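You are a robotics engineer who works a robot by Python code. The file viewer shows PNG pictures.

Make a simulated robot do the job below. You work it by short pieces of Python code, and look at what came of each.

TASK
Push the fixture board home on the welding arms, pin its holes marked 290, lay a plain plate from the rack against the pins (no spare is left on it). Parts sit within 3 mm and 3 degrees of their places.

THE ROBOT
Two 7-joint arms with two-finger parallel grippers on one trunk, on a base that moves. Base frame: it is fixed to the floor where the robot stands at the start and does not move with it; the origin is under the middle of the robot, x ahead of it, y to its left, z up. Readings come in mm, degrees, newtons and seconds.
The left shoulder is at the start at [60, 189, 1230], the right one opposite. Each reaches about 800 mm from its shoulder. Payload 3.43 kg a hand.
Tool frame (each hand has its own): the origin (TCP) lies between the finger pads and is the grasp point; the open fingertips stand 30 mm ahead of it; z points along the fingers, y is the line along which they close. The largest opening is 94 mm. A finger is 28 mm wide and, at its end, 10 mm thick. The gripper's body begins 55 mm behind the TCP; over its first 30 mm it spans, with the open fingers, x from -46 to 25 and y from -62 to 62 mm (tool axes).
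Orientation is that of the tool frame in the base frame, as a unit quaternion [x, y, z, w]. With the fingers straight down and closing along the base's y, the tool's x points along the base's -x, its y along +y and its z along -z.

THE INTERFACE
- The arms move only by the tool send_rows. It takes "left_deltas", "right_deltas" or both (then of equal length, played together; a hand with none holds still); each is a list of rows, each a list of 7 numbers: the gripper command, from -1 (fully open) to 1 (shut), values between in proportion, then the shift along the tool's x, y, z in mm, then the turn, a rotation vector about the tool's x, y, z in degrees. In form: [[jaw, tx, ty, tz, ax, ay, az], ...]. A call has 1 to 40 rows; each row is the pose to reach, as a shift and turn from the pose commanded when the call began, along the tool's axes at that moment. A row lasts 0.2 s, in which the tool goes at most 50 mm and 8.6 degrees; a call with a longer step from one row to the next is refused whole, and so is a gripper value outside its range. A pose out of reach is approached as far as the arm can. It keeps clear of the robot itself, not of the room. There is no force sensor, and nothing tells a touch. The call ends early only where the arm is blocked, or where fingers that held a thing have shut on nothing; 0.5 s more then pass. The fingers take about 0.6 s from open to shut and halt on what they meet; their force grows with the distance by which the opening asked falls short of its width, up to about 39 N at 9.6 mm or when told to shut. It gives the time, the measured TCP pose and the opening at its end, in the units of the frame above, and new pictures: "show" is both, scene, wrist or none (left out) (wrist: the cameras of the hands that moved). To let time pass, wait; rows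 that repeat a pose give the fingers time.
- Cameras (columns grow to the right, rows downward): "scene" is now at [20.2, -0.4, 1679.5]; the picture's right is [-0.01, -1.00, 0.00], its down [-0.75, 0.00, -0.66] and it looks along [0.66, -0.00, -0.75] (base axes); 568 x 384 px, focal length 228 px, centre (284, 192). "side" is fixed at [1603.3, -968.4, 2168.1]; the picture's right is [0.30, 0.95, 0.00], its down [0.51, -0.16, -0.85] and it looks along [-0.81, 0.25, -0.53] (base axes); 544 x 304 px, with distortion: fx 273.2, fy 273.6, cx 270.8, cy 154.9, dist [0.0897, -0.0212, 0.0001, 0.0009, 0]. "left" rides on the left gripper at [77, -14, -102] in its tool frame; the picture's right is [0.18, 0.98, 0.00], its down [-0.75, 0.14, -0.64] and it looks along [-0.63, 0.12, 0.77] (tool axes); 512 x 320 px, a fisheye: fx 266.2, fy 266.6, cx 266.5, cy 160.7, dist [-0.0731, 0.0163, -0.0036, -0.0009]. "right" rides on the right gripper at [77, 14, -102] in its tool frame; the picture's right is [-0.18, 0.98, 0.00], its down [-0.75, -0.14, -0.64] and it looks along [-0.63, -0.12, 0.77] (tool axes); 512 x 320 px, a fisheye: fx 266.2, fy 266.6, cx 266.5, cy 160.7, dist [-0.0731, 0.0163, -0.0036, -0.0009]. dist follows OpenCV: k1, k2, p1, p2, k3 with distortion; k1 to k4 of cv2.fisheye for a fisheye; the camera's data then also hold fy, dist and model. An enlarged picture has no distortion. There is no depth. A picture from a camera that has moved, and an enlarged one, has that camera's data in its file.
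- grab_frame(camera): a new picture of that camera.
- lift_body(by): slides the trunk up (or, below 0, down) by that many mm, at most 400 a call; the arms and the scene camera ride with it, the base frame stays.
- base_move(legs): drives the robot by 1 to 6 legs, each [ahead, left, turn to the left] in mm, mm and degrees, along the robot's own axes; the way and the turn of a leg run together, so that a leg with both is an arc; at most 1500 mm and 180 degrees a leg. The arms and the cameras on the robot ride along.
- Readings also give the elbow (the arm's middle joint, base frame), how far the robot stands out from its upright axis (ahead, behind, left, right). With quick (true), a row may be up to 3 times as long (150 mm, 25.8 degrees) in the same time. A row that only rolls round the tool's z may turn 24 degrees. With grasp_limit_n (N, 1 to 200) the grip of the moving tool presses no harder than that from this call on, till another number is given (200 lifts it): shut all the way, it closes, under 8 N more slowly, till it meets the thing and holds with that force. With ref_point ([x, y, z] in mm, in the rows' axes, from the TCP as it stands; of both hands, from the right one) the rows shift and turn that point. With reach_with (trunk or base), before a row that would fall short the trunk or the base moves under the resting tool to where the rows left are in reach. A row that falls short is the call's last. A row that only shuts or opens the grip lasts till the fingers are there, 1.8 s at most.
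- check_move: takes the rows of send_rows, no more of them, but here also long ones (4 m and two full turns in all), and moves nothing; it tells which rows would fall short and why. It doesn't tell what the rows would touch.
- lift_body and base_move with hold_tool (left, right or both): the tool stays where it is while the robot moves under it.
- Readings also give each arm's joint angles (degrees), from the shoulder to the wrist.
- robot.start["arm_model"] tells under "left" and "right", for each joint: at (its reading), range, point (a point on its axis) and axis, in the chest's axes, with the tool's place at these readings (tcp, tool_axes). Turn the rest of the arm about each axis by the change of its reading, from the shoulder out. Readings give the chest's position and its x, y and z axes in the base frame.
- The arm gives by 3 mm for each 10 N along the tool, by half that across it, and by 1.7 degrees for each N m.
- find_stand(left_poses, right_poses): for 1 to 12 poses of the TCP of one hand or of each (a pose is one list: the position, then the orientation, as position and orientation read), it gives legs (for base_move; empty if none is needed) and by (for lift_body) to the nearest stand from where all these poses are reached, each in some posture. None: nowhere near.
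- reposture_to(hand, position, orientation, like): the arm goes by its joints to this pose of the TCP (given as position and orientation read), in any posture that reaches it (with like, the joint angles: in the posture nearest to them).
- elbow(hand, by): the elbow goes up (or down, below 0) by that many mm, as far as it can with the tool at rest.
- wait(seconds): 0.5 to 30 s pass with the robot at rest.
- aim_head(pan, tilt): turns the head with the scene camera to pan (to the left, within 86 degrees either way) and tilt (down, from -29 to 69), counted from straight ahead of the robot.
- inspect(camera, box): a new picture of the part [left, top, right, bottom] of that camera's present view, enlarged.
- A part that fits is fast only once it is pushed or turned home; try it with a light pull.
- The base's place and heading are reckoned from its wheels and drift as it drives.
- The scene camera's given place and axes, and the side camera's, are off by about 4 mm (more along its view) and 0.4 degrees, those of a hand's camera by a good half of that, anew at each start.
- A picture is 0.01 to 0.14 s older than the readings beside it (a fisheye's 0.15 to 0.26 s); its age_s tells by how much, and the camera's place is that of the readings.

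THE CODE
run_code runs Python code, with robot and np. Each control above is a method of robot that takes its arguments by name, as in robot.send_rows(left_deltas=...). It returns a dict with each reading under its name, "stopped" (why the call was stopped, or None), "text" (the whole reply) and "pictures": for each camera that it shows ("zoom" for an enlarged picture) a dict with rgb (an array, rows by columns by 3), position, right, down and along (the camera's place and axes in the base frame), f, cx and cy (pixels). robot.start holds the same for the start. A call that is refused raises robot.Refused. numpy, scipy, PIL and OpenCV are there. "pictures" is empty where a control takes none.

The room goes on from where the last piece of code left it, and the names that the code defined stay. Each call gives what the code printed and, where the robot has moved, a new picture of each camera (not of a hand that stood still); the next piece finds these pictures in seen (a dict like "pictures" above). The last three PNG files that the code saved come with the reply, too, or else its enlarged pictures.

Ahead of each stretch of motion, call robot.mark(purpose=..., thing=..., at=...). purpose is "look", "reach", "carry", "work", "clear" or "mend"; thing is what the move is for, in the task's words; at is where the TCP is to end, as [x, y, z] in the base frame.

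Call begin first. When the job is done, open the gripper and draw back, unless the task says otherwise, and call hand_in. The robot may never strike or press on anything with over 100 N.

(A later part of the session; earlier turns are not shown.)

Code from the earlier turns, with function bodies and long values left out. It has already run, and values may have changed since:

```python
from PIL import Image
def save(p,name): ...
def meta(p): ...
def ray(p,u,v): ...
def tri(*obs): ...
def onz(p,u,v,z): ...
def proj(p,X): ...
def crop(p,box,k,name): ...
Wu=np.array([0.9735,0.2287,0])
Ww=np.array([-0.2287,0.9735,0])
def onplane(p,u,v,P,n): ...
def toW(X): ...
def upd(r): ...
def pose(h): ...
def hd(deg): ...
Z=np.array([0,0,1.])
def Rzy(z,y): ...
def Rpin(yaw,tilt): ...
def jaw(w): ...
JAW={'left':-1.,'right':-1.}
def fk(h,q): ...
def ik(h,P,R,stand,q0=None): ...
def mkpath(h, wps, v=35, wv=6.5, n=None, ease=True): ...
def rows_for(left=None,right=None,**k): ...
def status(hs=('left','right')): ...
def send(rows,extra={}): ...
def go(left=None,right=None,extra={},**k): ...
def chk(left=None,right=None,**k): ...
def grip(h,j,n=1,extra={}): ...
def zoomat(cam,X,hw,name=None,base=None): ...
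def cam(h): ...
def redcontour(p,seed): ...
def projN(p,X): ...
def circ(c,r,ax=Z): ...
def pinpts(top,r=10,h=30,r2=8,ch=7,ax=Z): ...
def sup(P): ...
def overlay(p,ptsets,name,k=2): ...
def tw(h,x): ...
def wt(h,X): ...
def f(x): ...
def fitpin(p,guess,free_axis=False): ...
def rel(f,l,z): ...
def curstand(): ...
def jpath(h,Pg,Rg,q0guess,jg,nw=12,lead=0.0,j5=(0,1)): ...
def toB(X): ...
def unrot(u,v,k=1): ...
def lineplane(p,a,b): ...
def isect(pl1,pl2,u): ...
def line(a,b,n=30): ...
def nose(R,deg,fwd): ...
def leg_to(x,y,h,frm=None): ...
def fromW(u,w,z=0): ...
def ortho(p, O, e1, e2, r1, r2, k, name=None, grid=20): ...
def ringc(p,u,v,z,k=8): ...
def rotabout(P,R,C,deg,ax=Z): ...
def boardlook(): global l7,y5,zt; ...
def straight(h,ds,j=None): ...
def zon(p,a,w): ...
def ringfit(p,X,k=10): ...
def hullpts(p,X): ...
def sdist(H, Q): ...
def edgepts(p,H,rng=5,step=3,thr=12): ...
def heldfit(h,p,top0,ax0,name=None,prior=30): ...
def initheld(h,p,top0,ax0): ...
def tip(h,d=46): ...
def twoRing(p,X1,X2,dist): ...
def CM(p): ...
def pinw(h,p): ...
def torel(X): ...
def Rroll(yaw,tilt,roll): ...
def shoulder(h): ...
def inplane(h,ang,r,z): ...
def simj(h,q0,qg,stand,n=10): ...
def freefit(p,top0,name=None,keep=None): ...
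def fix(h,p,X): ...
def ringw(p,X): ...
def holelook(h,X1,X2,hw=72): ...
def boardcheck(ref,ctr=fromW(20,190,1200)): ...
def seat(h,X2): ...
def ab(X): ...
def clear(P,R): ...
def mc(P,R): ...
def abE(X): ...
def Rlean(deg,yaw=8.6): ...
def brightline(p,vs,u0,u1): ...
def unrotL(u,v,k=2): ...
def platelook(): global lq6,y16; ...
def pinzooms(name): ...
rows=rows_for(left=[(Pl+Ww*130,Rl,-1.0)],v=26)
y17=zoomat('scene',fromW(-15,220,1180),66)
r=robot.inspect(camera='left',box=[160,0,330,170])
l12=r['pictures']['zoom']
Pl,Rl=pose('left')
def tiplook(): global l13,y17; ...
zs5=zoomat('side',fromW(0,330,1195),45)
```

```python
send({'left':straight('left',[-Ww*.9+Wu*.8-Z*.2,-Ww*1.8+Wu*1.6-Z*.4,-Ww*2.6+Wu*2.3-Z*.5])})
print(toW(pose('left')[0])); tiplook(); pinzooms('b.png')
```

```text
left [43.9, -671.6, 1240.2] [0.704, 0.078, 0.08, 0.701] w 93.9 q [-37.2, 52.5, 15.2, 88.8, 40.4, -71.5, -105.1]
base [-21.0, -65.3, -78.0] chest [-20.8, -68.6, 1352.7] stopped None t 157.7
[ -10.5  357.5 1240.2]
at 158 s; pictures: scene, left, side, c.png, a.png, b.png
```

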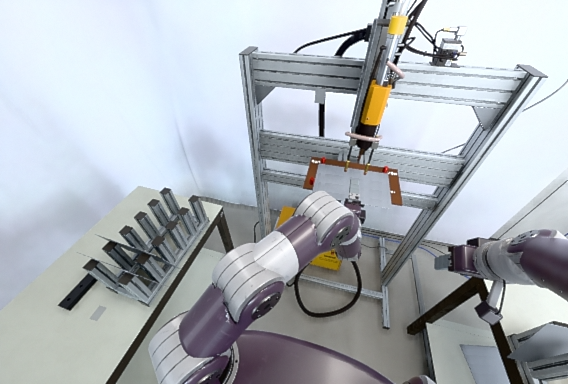

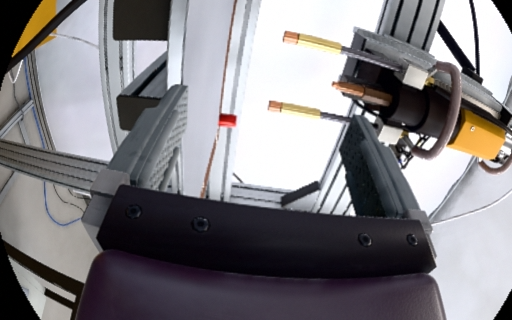

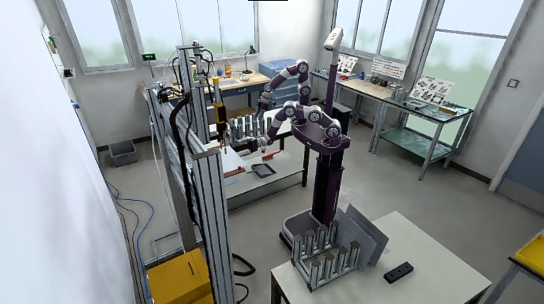

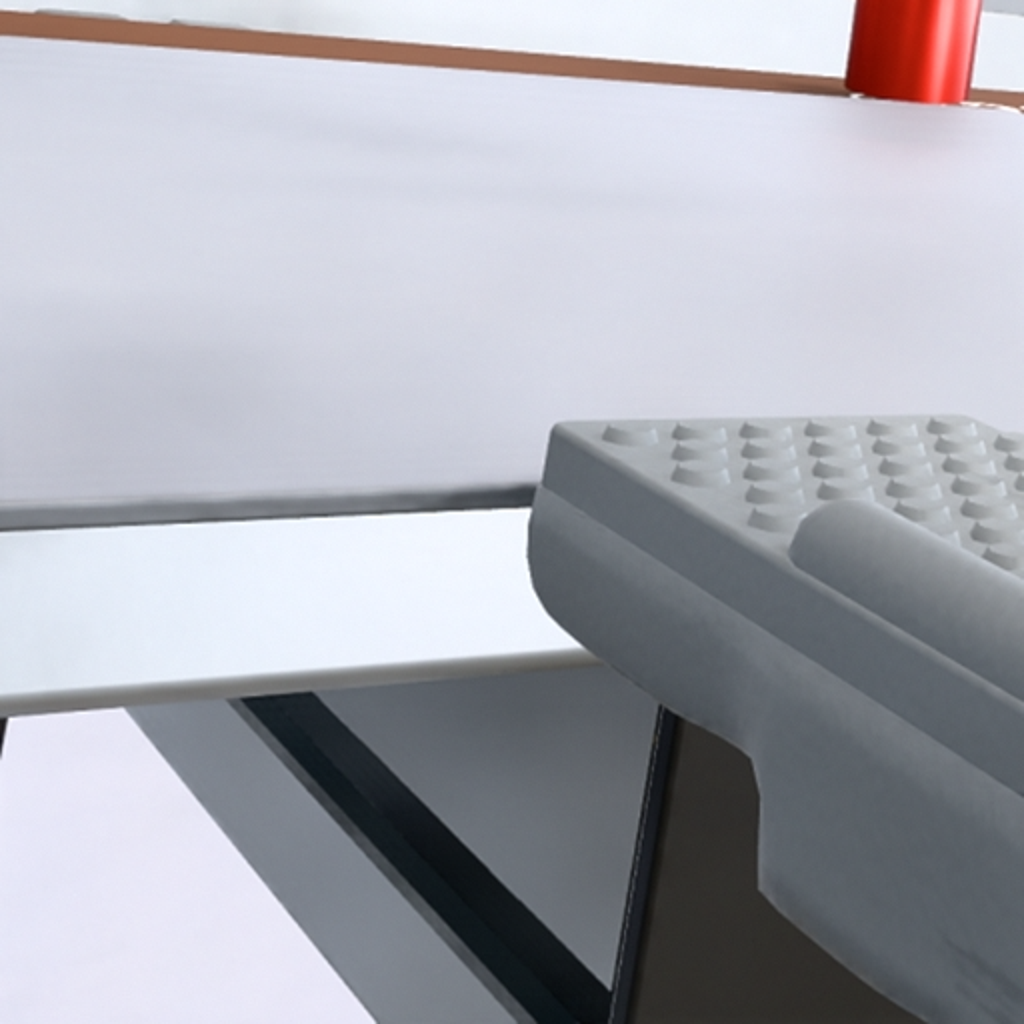

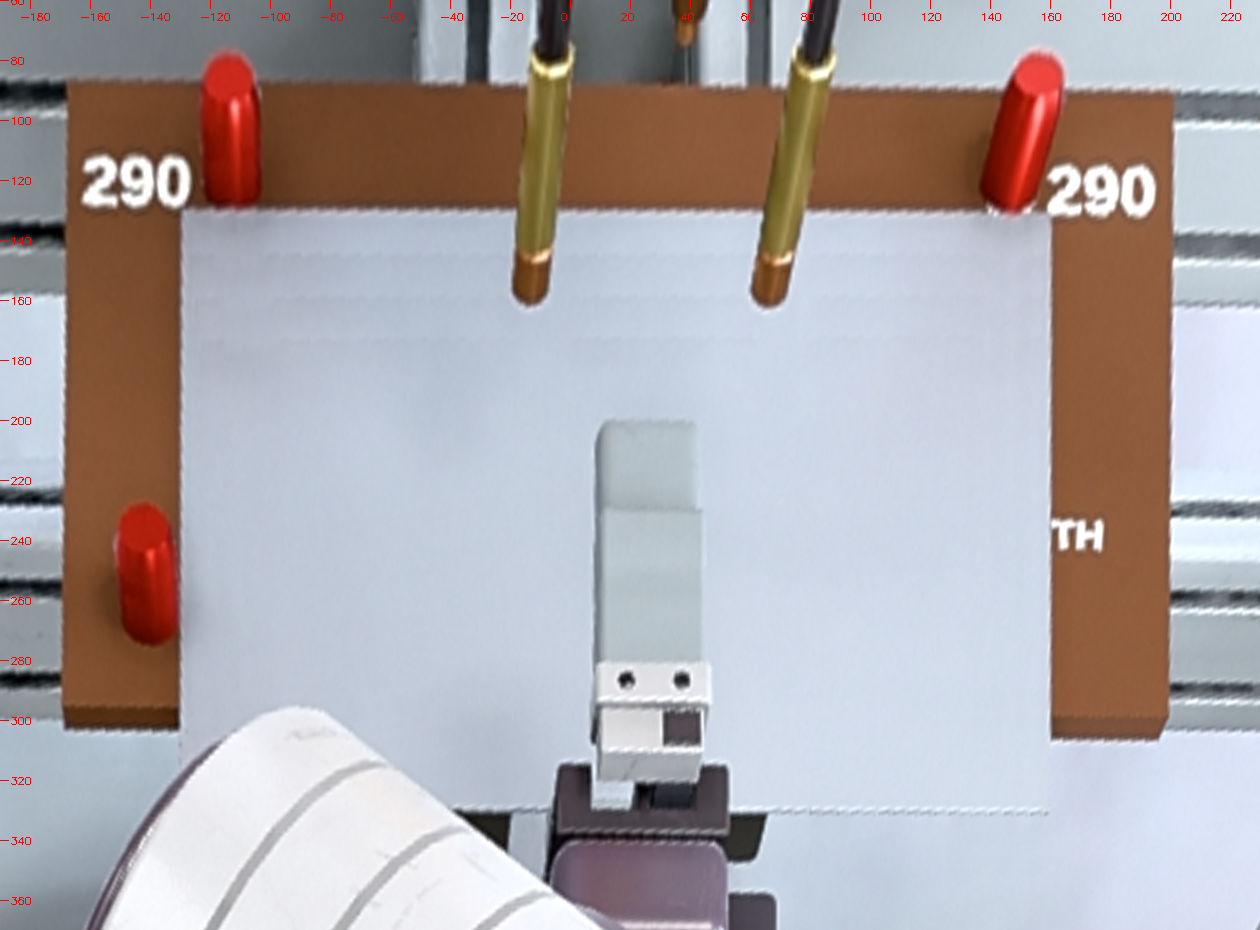

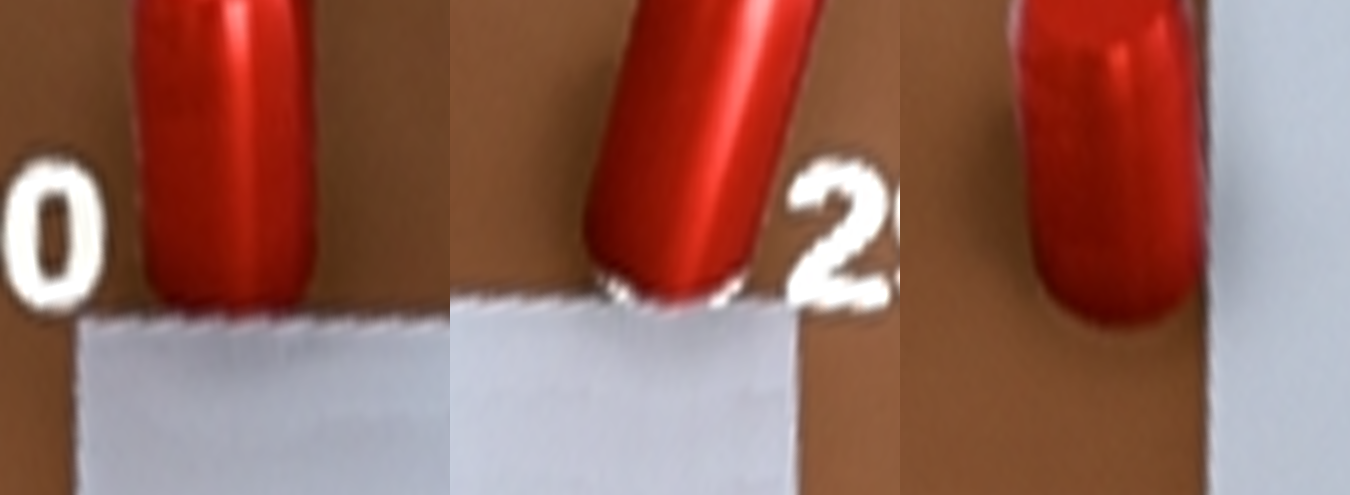

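```python
def pinclook():
    global l14,r14,s14
    l14=zoomat('left',fromW(-146,121,1198),43); r14=zoomat('right',fromW(-146,121,1198),43); s14=zoomat('scene',fromW(-146,121,1198),47)
    crop(l14,(176,176,336,336),6,'a.png'); crop(r14,(176,176,336,336),5,'b.png'); crop(s14,(204,112,364,272),5,'c.png')
pinclook()
```

```text
at 158 s; pictures: a.png, b.png, c.png
```

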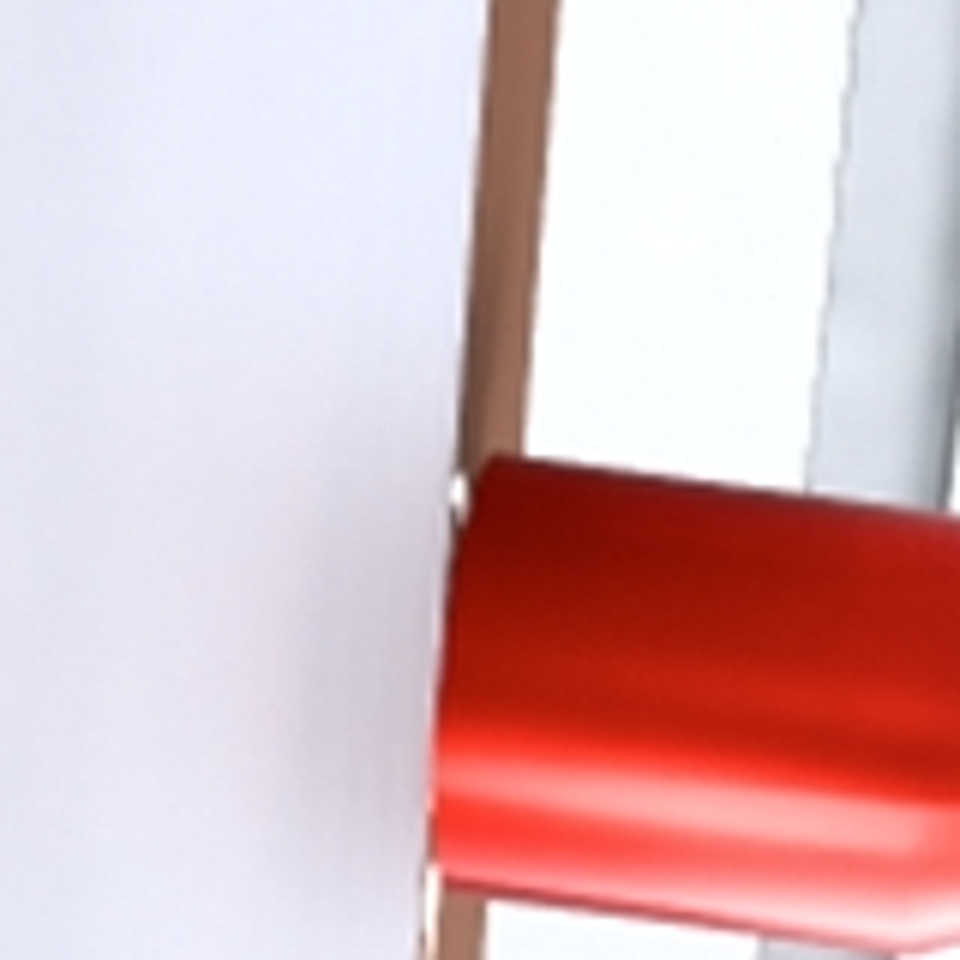

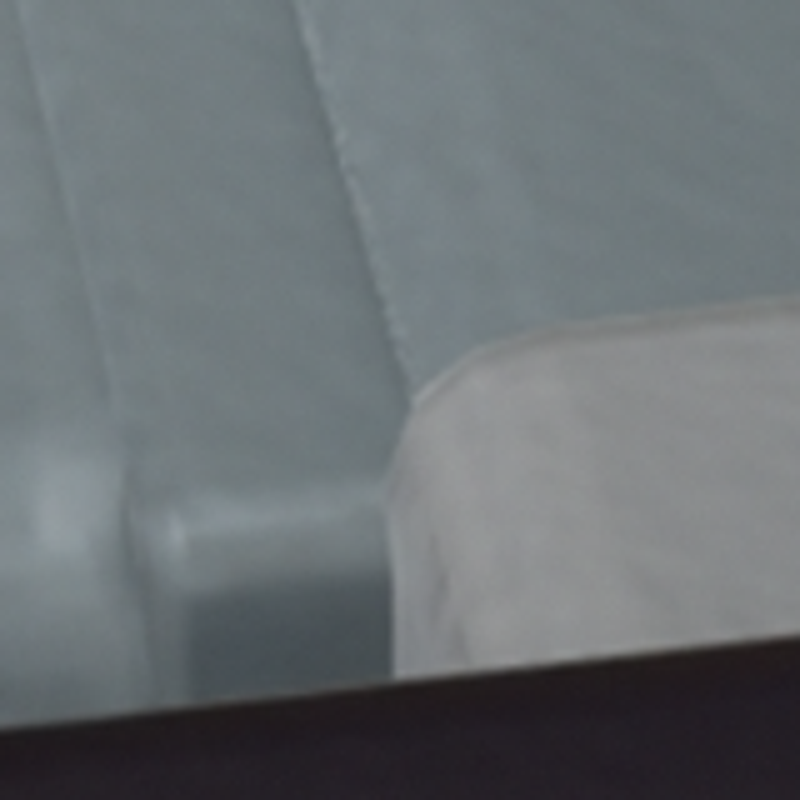

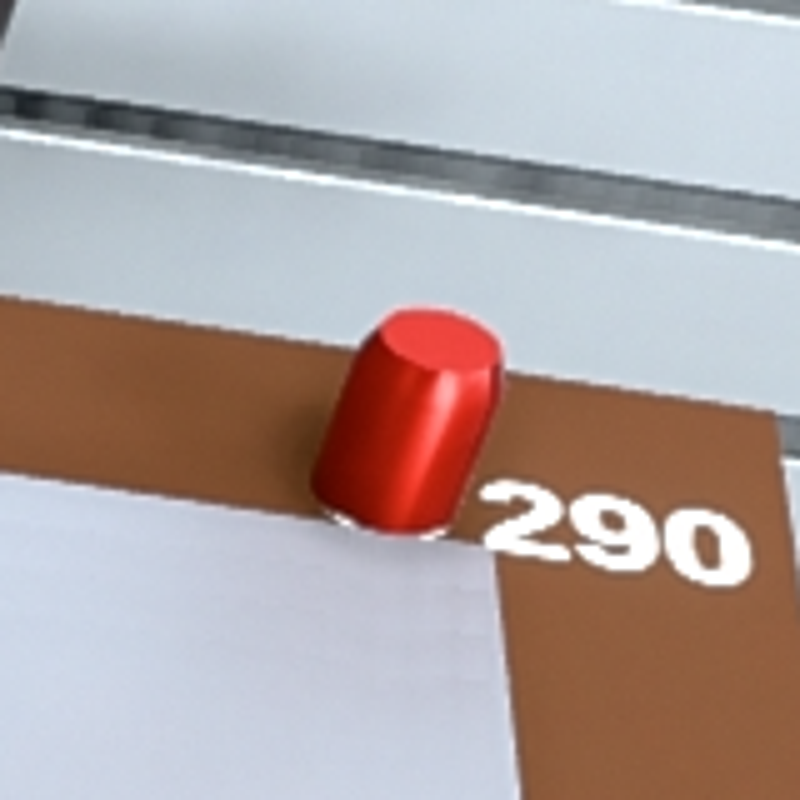

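```python
robot.mark(purpose='mend',thing='right rear pin',at=(pose('left')[0]+Ww*4).tolist())
send({'left':straight('left',[Ww*.5+Wu*.7,Ww*1.2+Wu*1.2,Ww*2.5+Wu*1.2,Ww*4.5+Wu*1.2])})
print(toW(pose('left')[0])); tiplook(); pinzooms('b.png')
```

```text
left [44.0, -666.4, 1239.8] [0.704, 0.078, 0.08, 0.702] w 94.0 q [-37.4, 52.0, 15.8, 89.7, 40.3, -72.4, -104.5]
base [-20.9, -65.3, -78.0] chest [-20.7, -69.2, 1352.7] stopped None t 159.1
[  -9.2  362.5 1239.8]
at 159 s; pictures: scene, left, side, c.png, a.png, b.png
```

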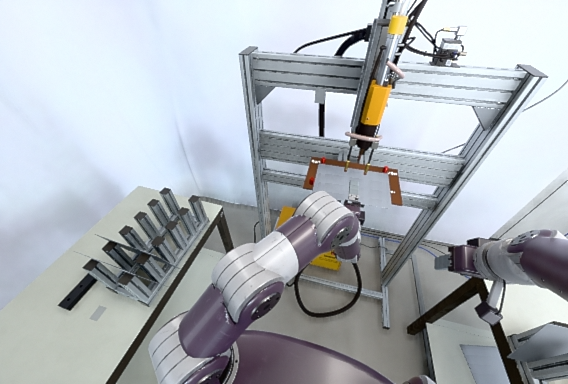

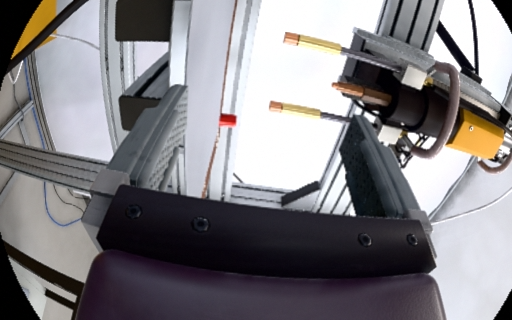

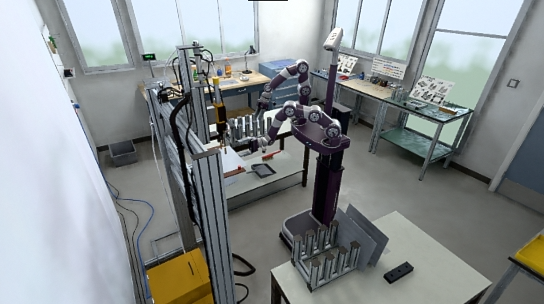

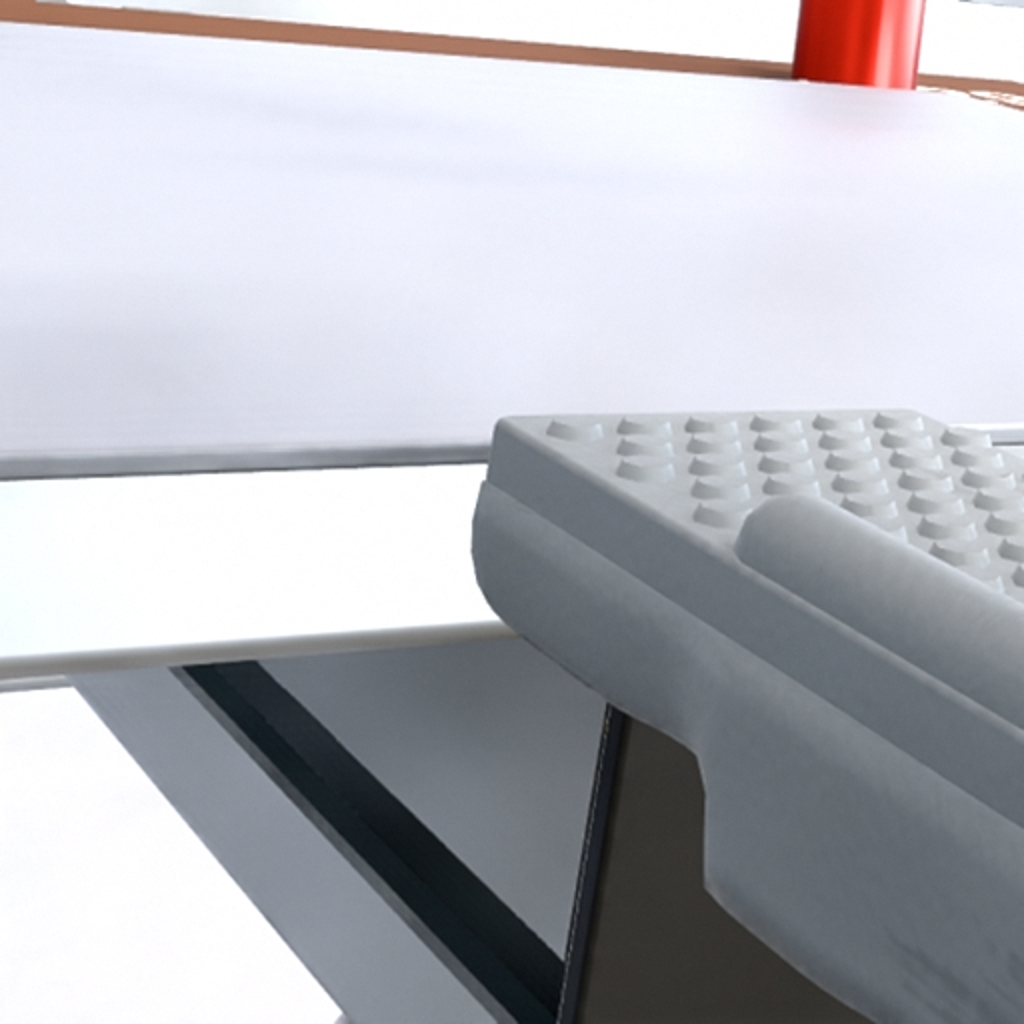

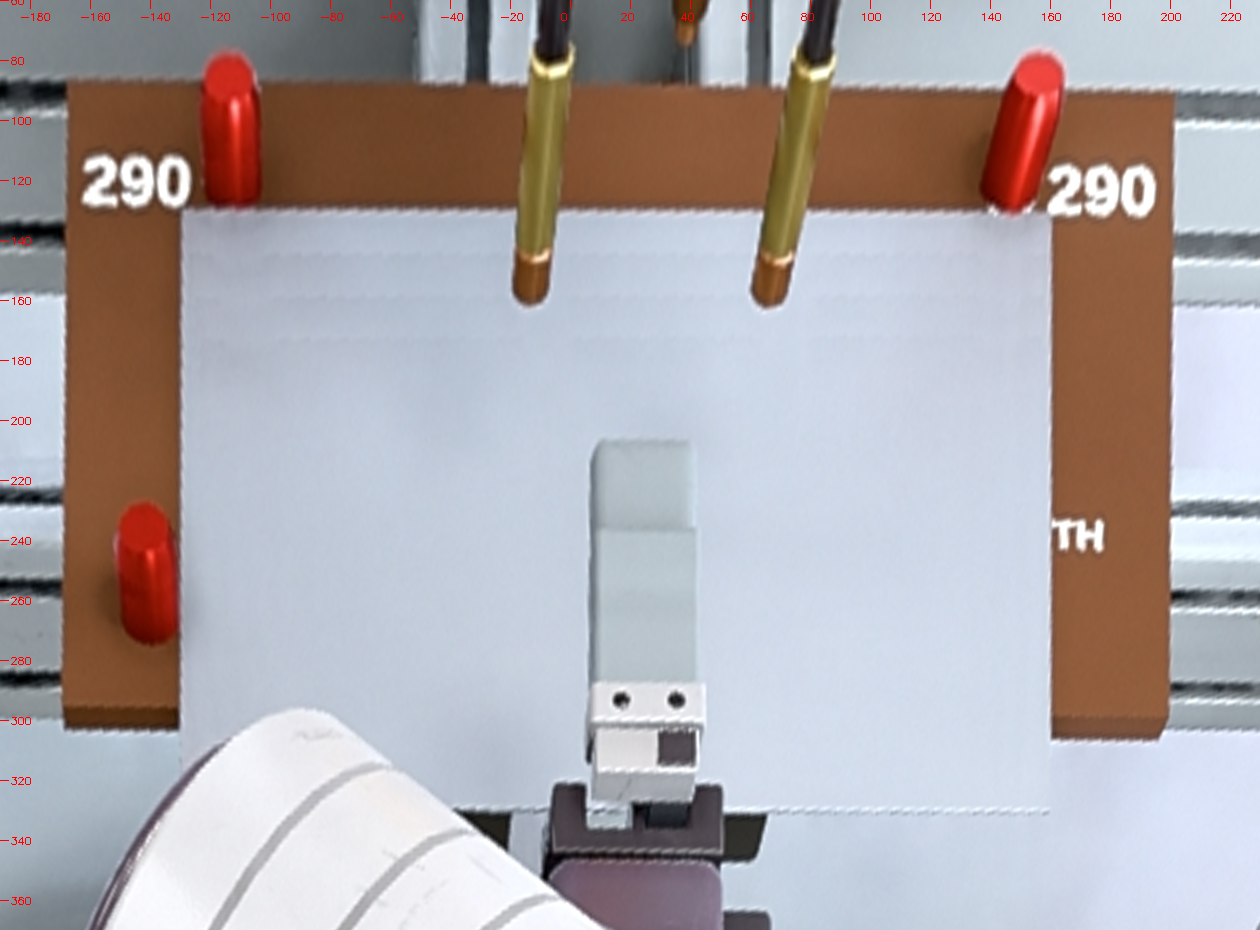

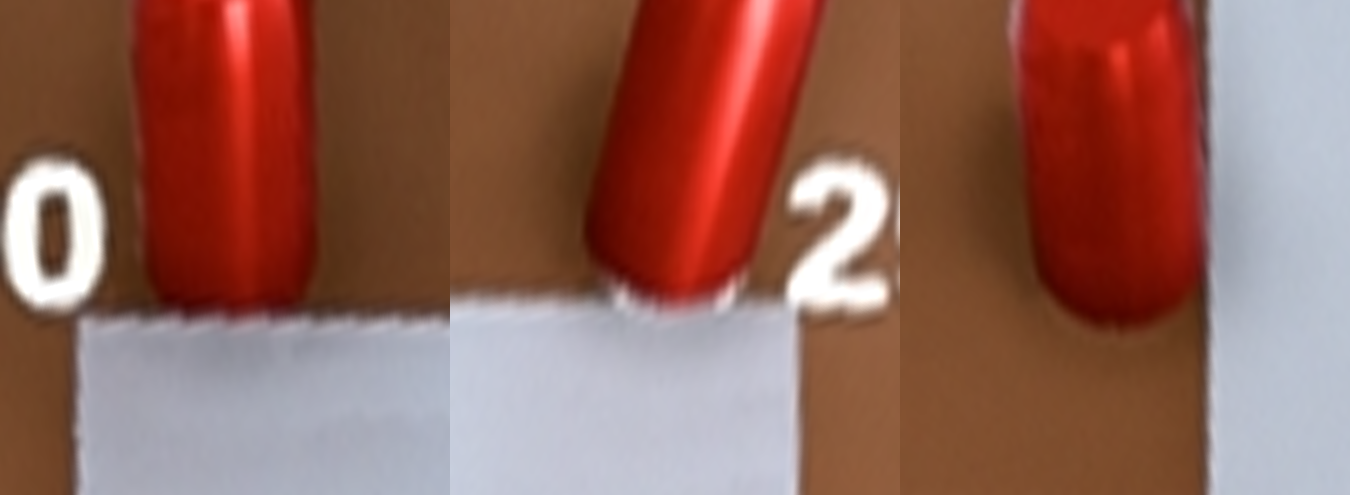

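```python
Pl,Rl=pose('left')
robot.mark(purpose='mend',thing='right rear pin',at=(Pl-Wu*70-Ww*22-Z*7).tolist())
send({'left':straight('left',[-Wu*12-Z*4+Ww*2,-Wu*34-Z*9+Ww*2,-Wu*54-Z*11,-Wu*66-Z*11-Ww*9,-Wu*70-Z*11-Ww*18,-Wu*70-Z*11-Ww*22])})
print(toW(pose('left')[0])); tiplook()
zs5=zoomat('side',fromW(-70,330,1195),45); crop(zs5,(190,90,390,230),5,'b.png')
```

```text
left [-18.5, -706.3, 1229.6] [0.704, 0.078, 0.082, 0.701] w 94.0 q [-42.3, 63.7, 9.2, 73.1, 48.5, -65.8, -114.9]
base [-20.9, -65.3, -78.0] chest [-20.8, -69.5, 1352.7] stopped None t 160.6
[ -79.2  338.  1229.6]
at 161 s; pictures: scene, left, side, c.png, a.png, b.png
```

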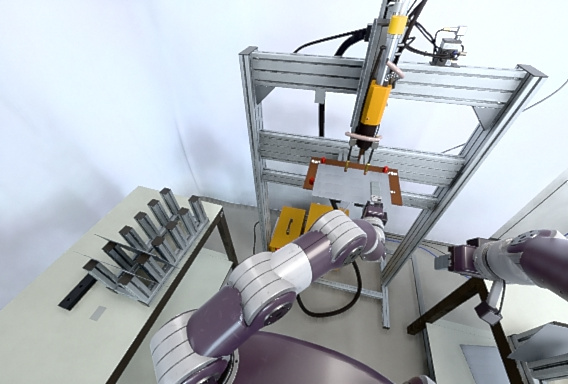

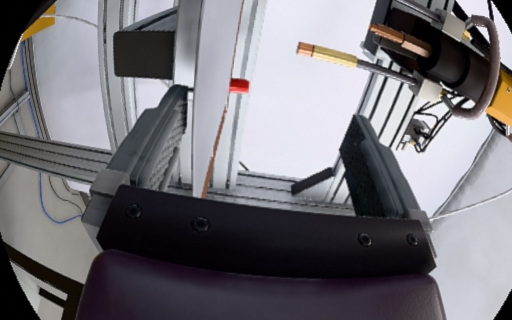

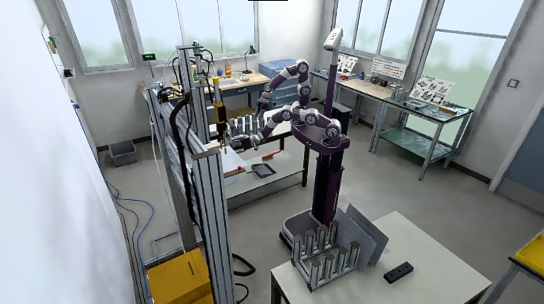

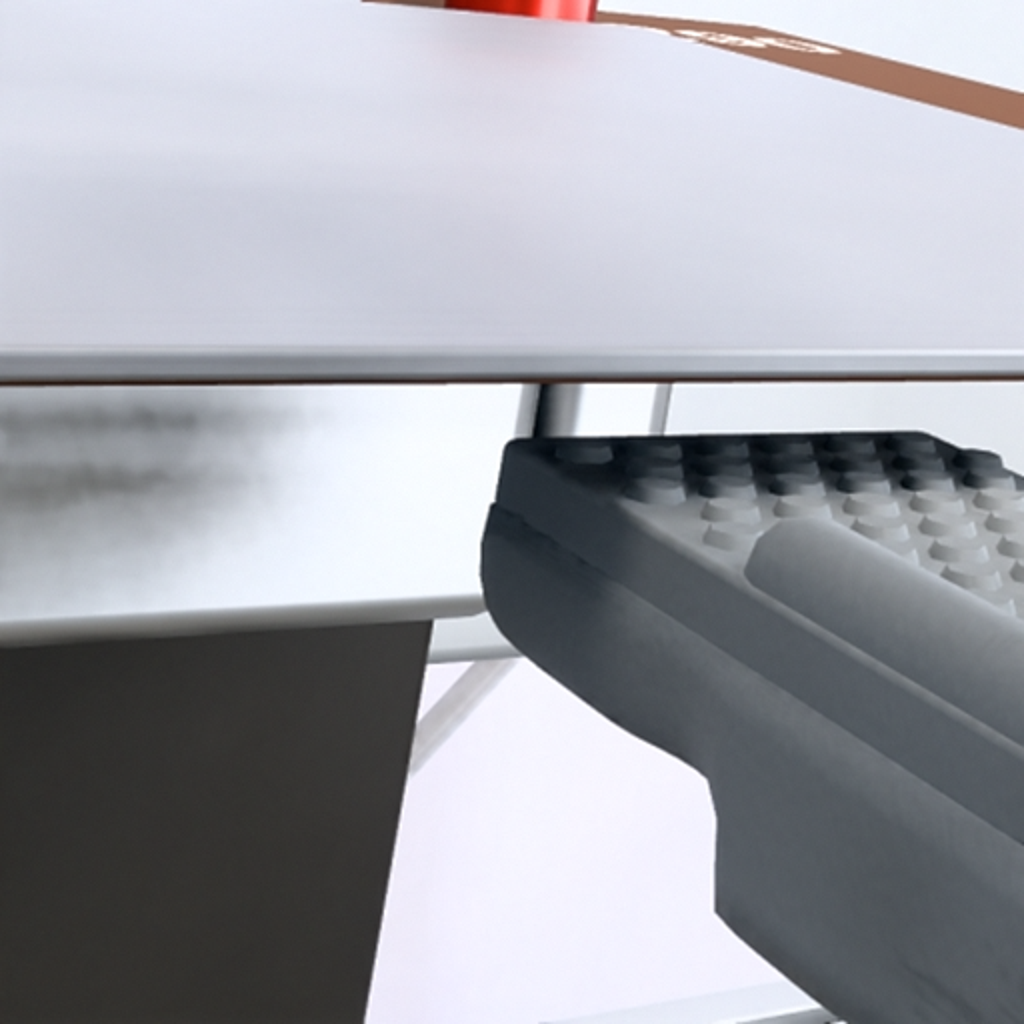

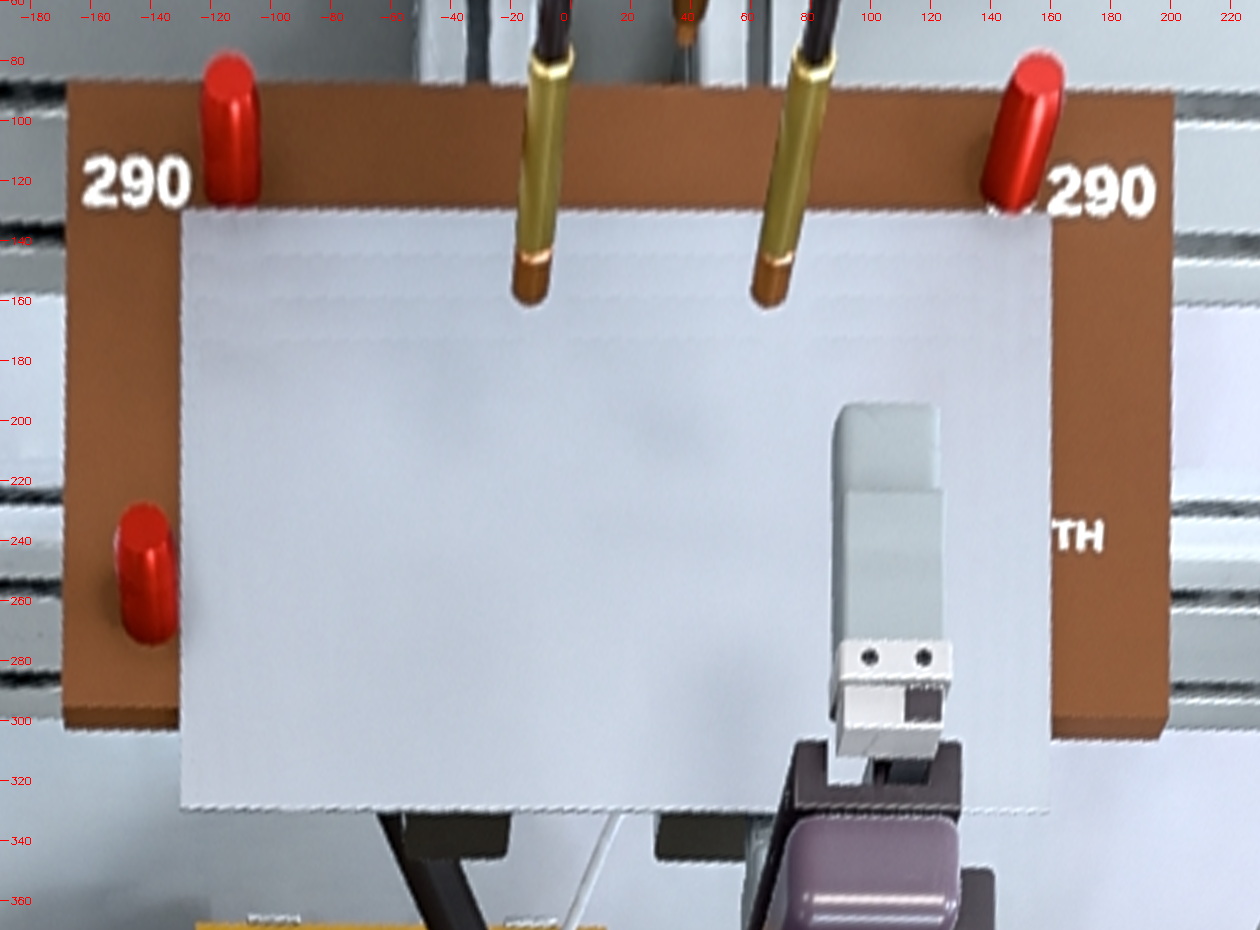

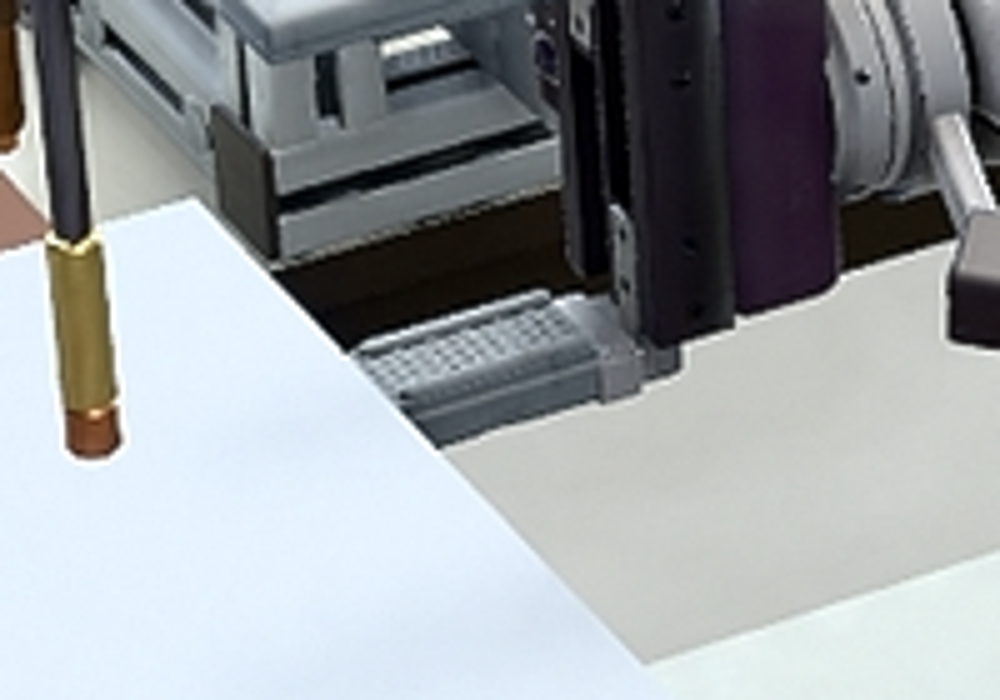

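```python
status()
pinzooms('b.png')
tiplook()
```

```text
left [-18.5, -706.3, 1229.6] [0.704, 0.078, 0.082, 0.701] w 94.0 q [-42.3, 63.7, 9.2, 73.1, 48.5, -65.8, -114.9]
right [-228.2, -474.5, 1336.6] [0.613, 0.76, -0.134, 0.17] w 43.6 q [26.2, -11.6, 10.1, 130.9, 22.4, 29.9, -43.7]
base [-20.9, -65.3, -78.0] chest [-20.8, -69.5, 1352.7] stopped None t 160.6
at 161 s; pictures: b.png, c.png, a.png
```

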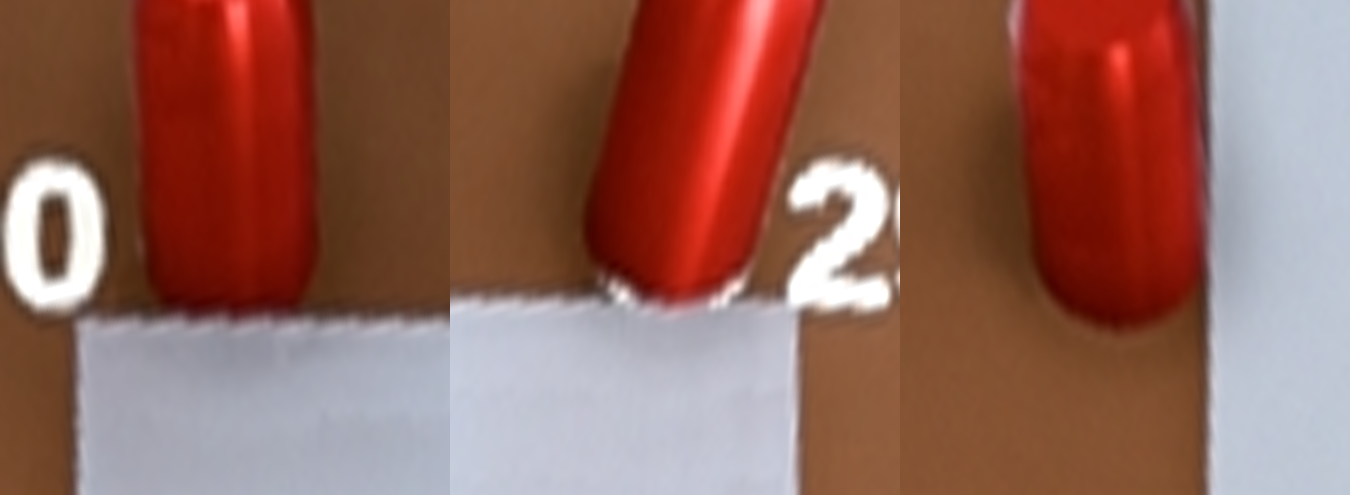

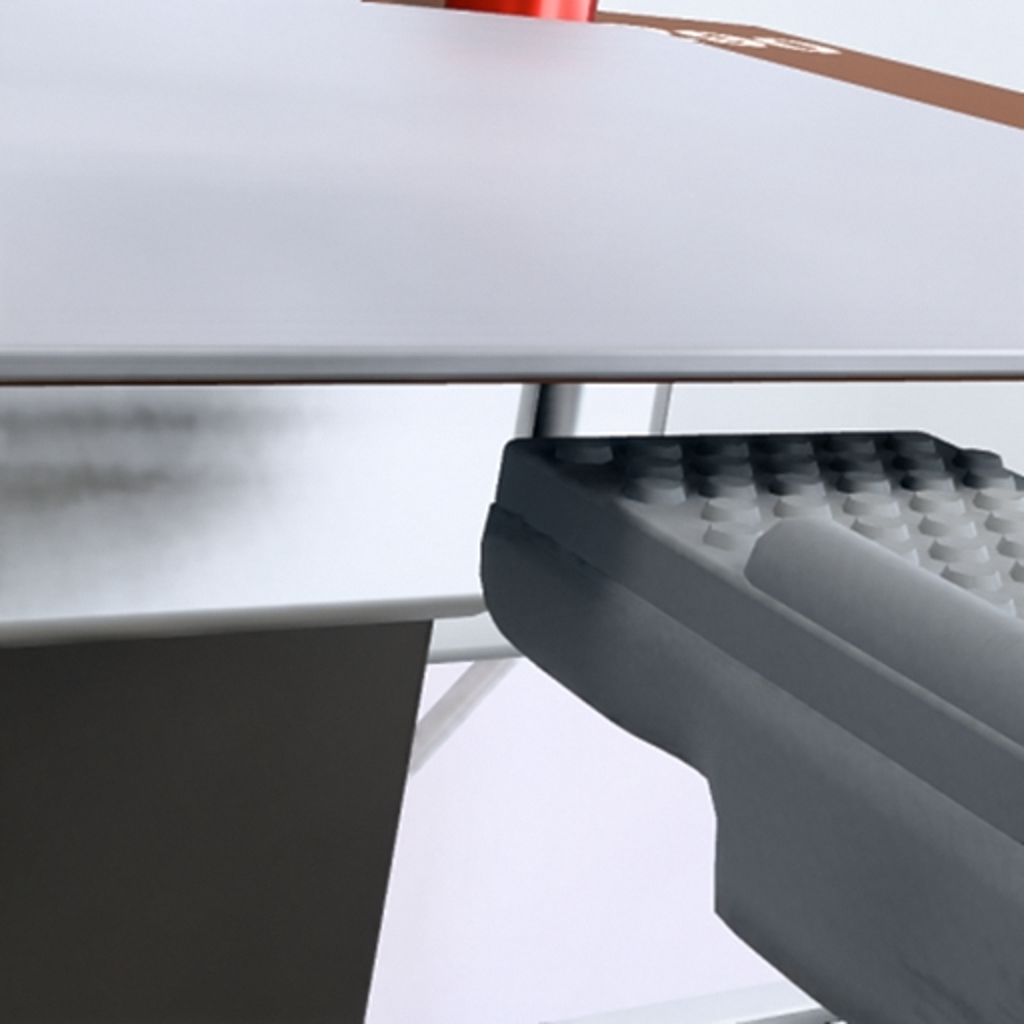

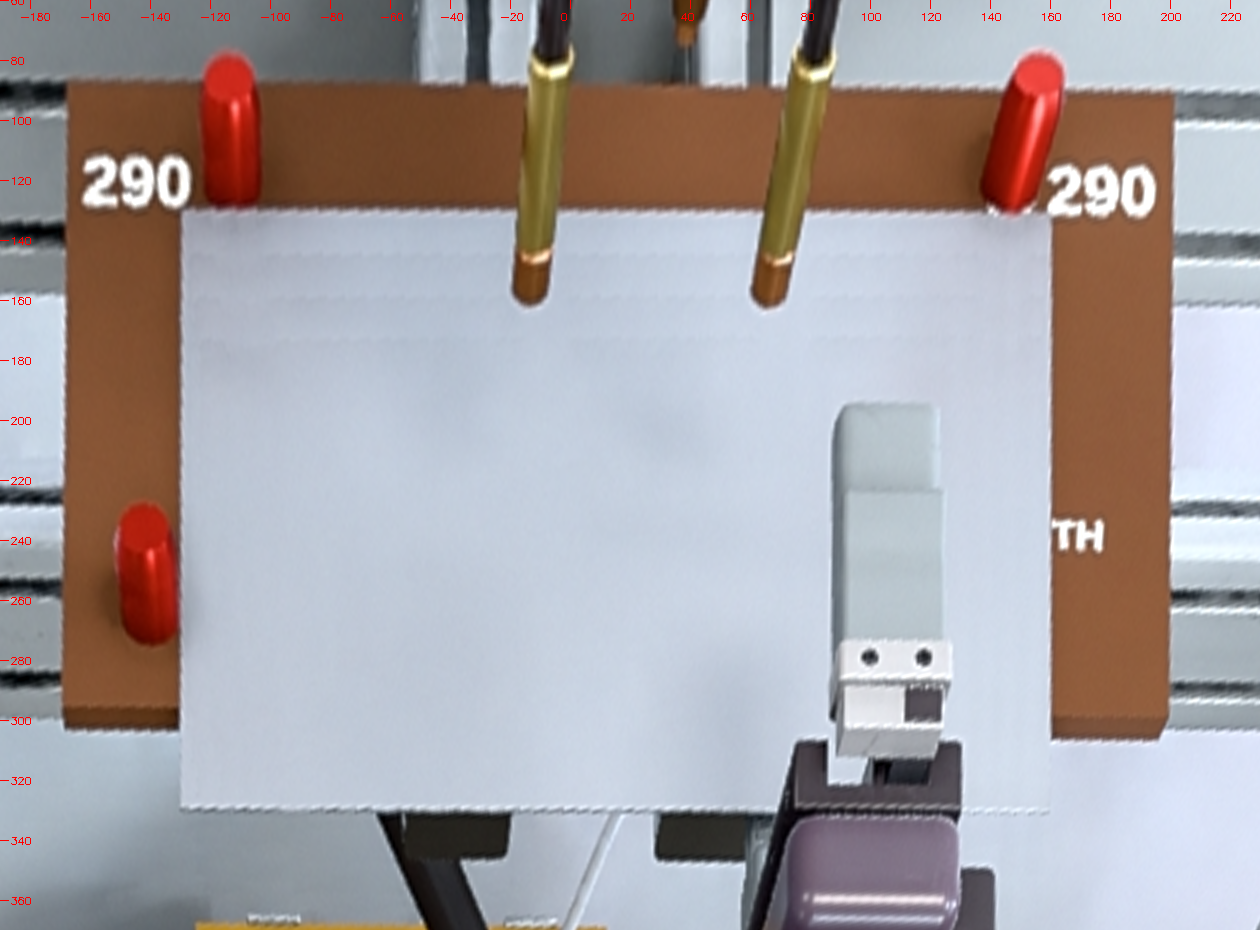

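```python
ds=[Z*2.0,Z*3.5,Z*4.6,Z*4.7+Ww*0.5+Wu*0.15,Z*4.7+Ww*1.0+Wu*0.3,Z*4.7+Ww*1.3+Wu*0.4]
robot.mark(purpose='mend',thing='right rear pin',at=(pose('left')[0]+ds[-1]).round(1).tolist())
send({'left':straight('left',ds)})
print(toW(pose('left')[0]))
pinzooms('b.png')
tiplook()
```

```text
left [-17.3, -704.4, 1234.4] [0.704, 0.078, 0.081, 0.702] w 94.0 q [-42.3, 62.7, 9.4, 74.0, 48.3, -65.8, -114.8]
base [-20.9, -65.3, -78.0] chest [-20.9, -69.4, 1352.7] stopped None t 162.2
[ -77.6  339.5 1234.4]
at 162 s; pictures: scene, left, side, b.png, c.png, a.png
```

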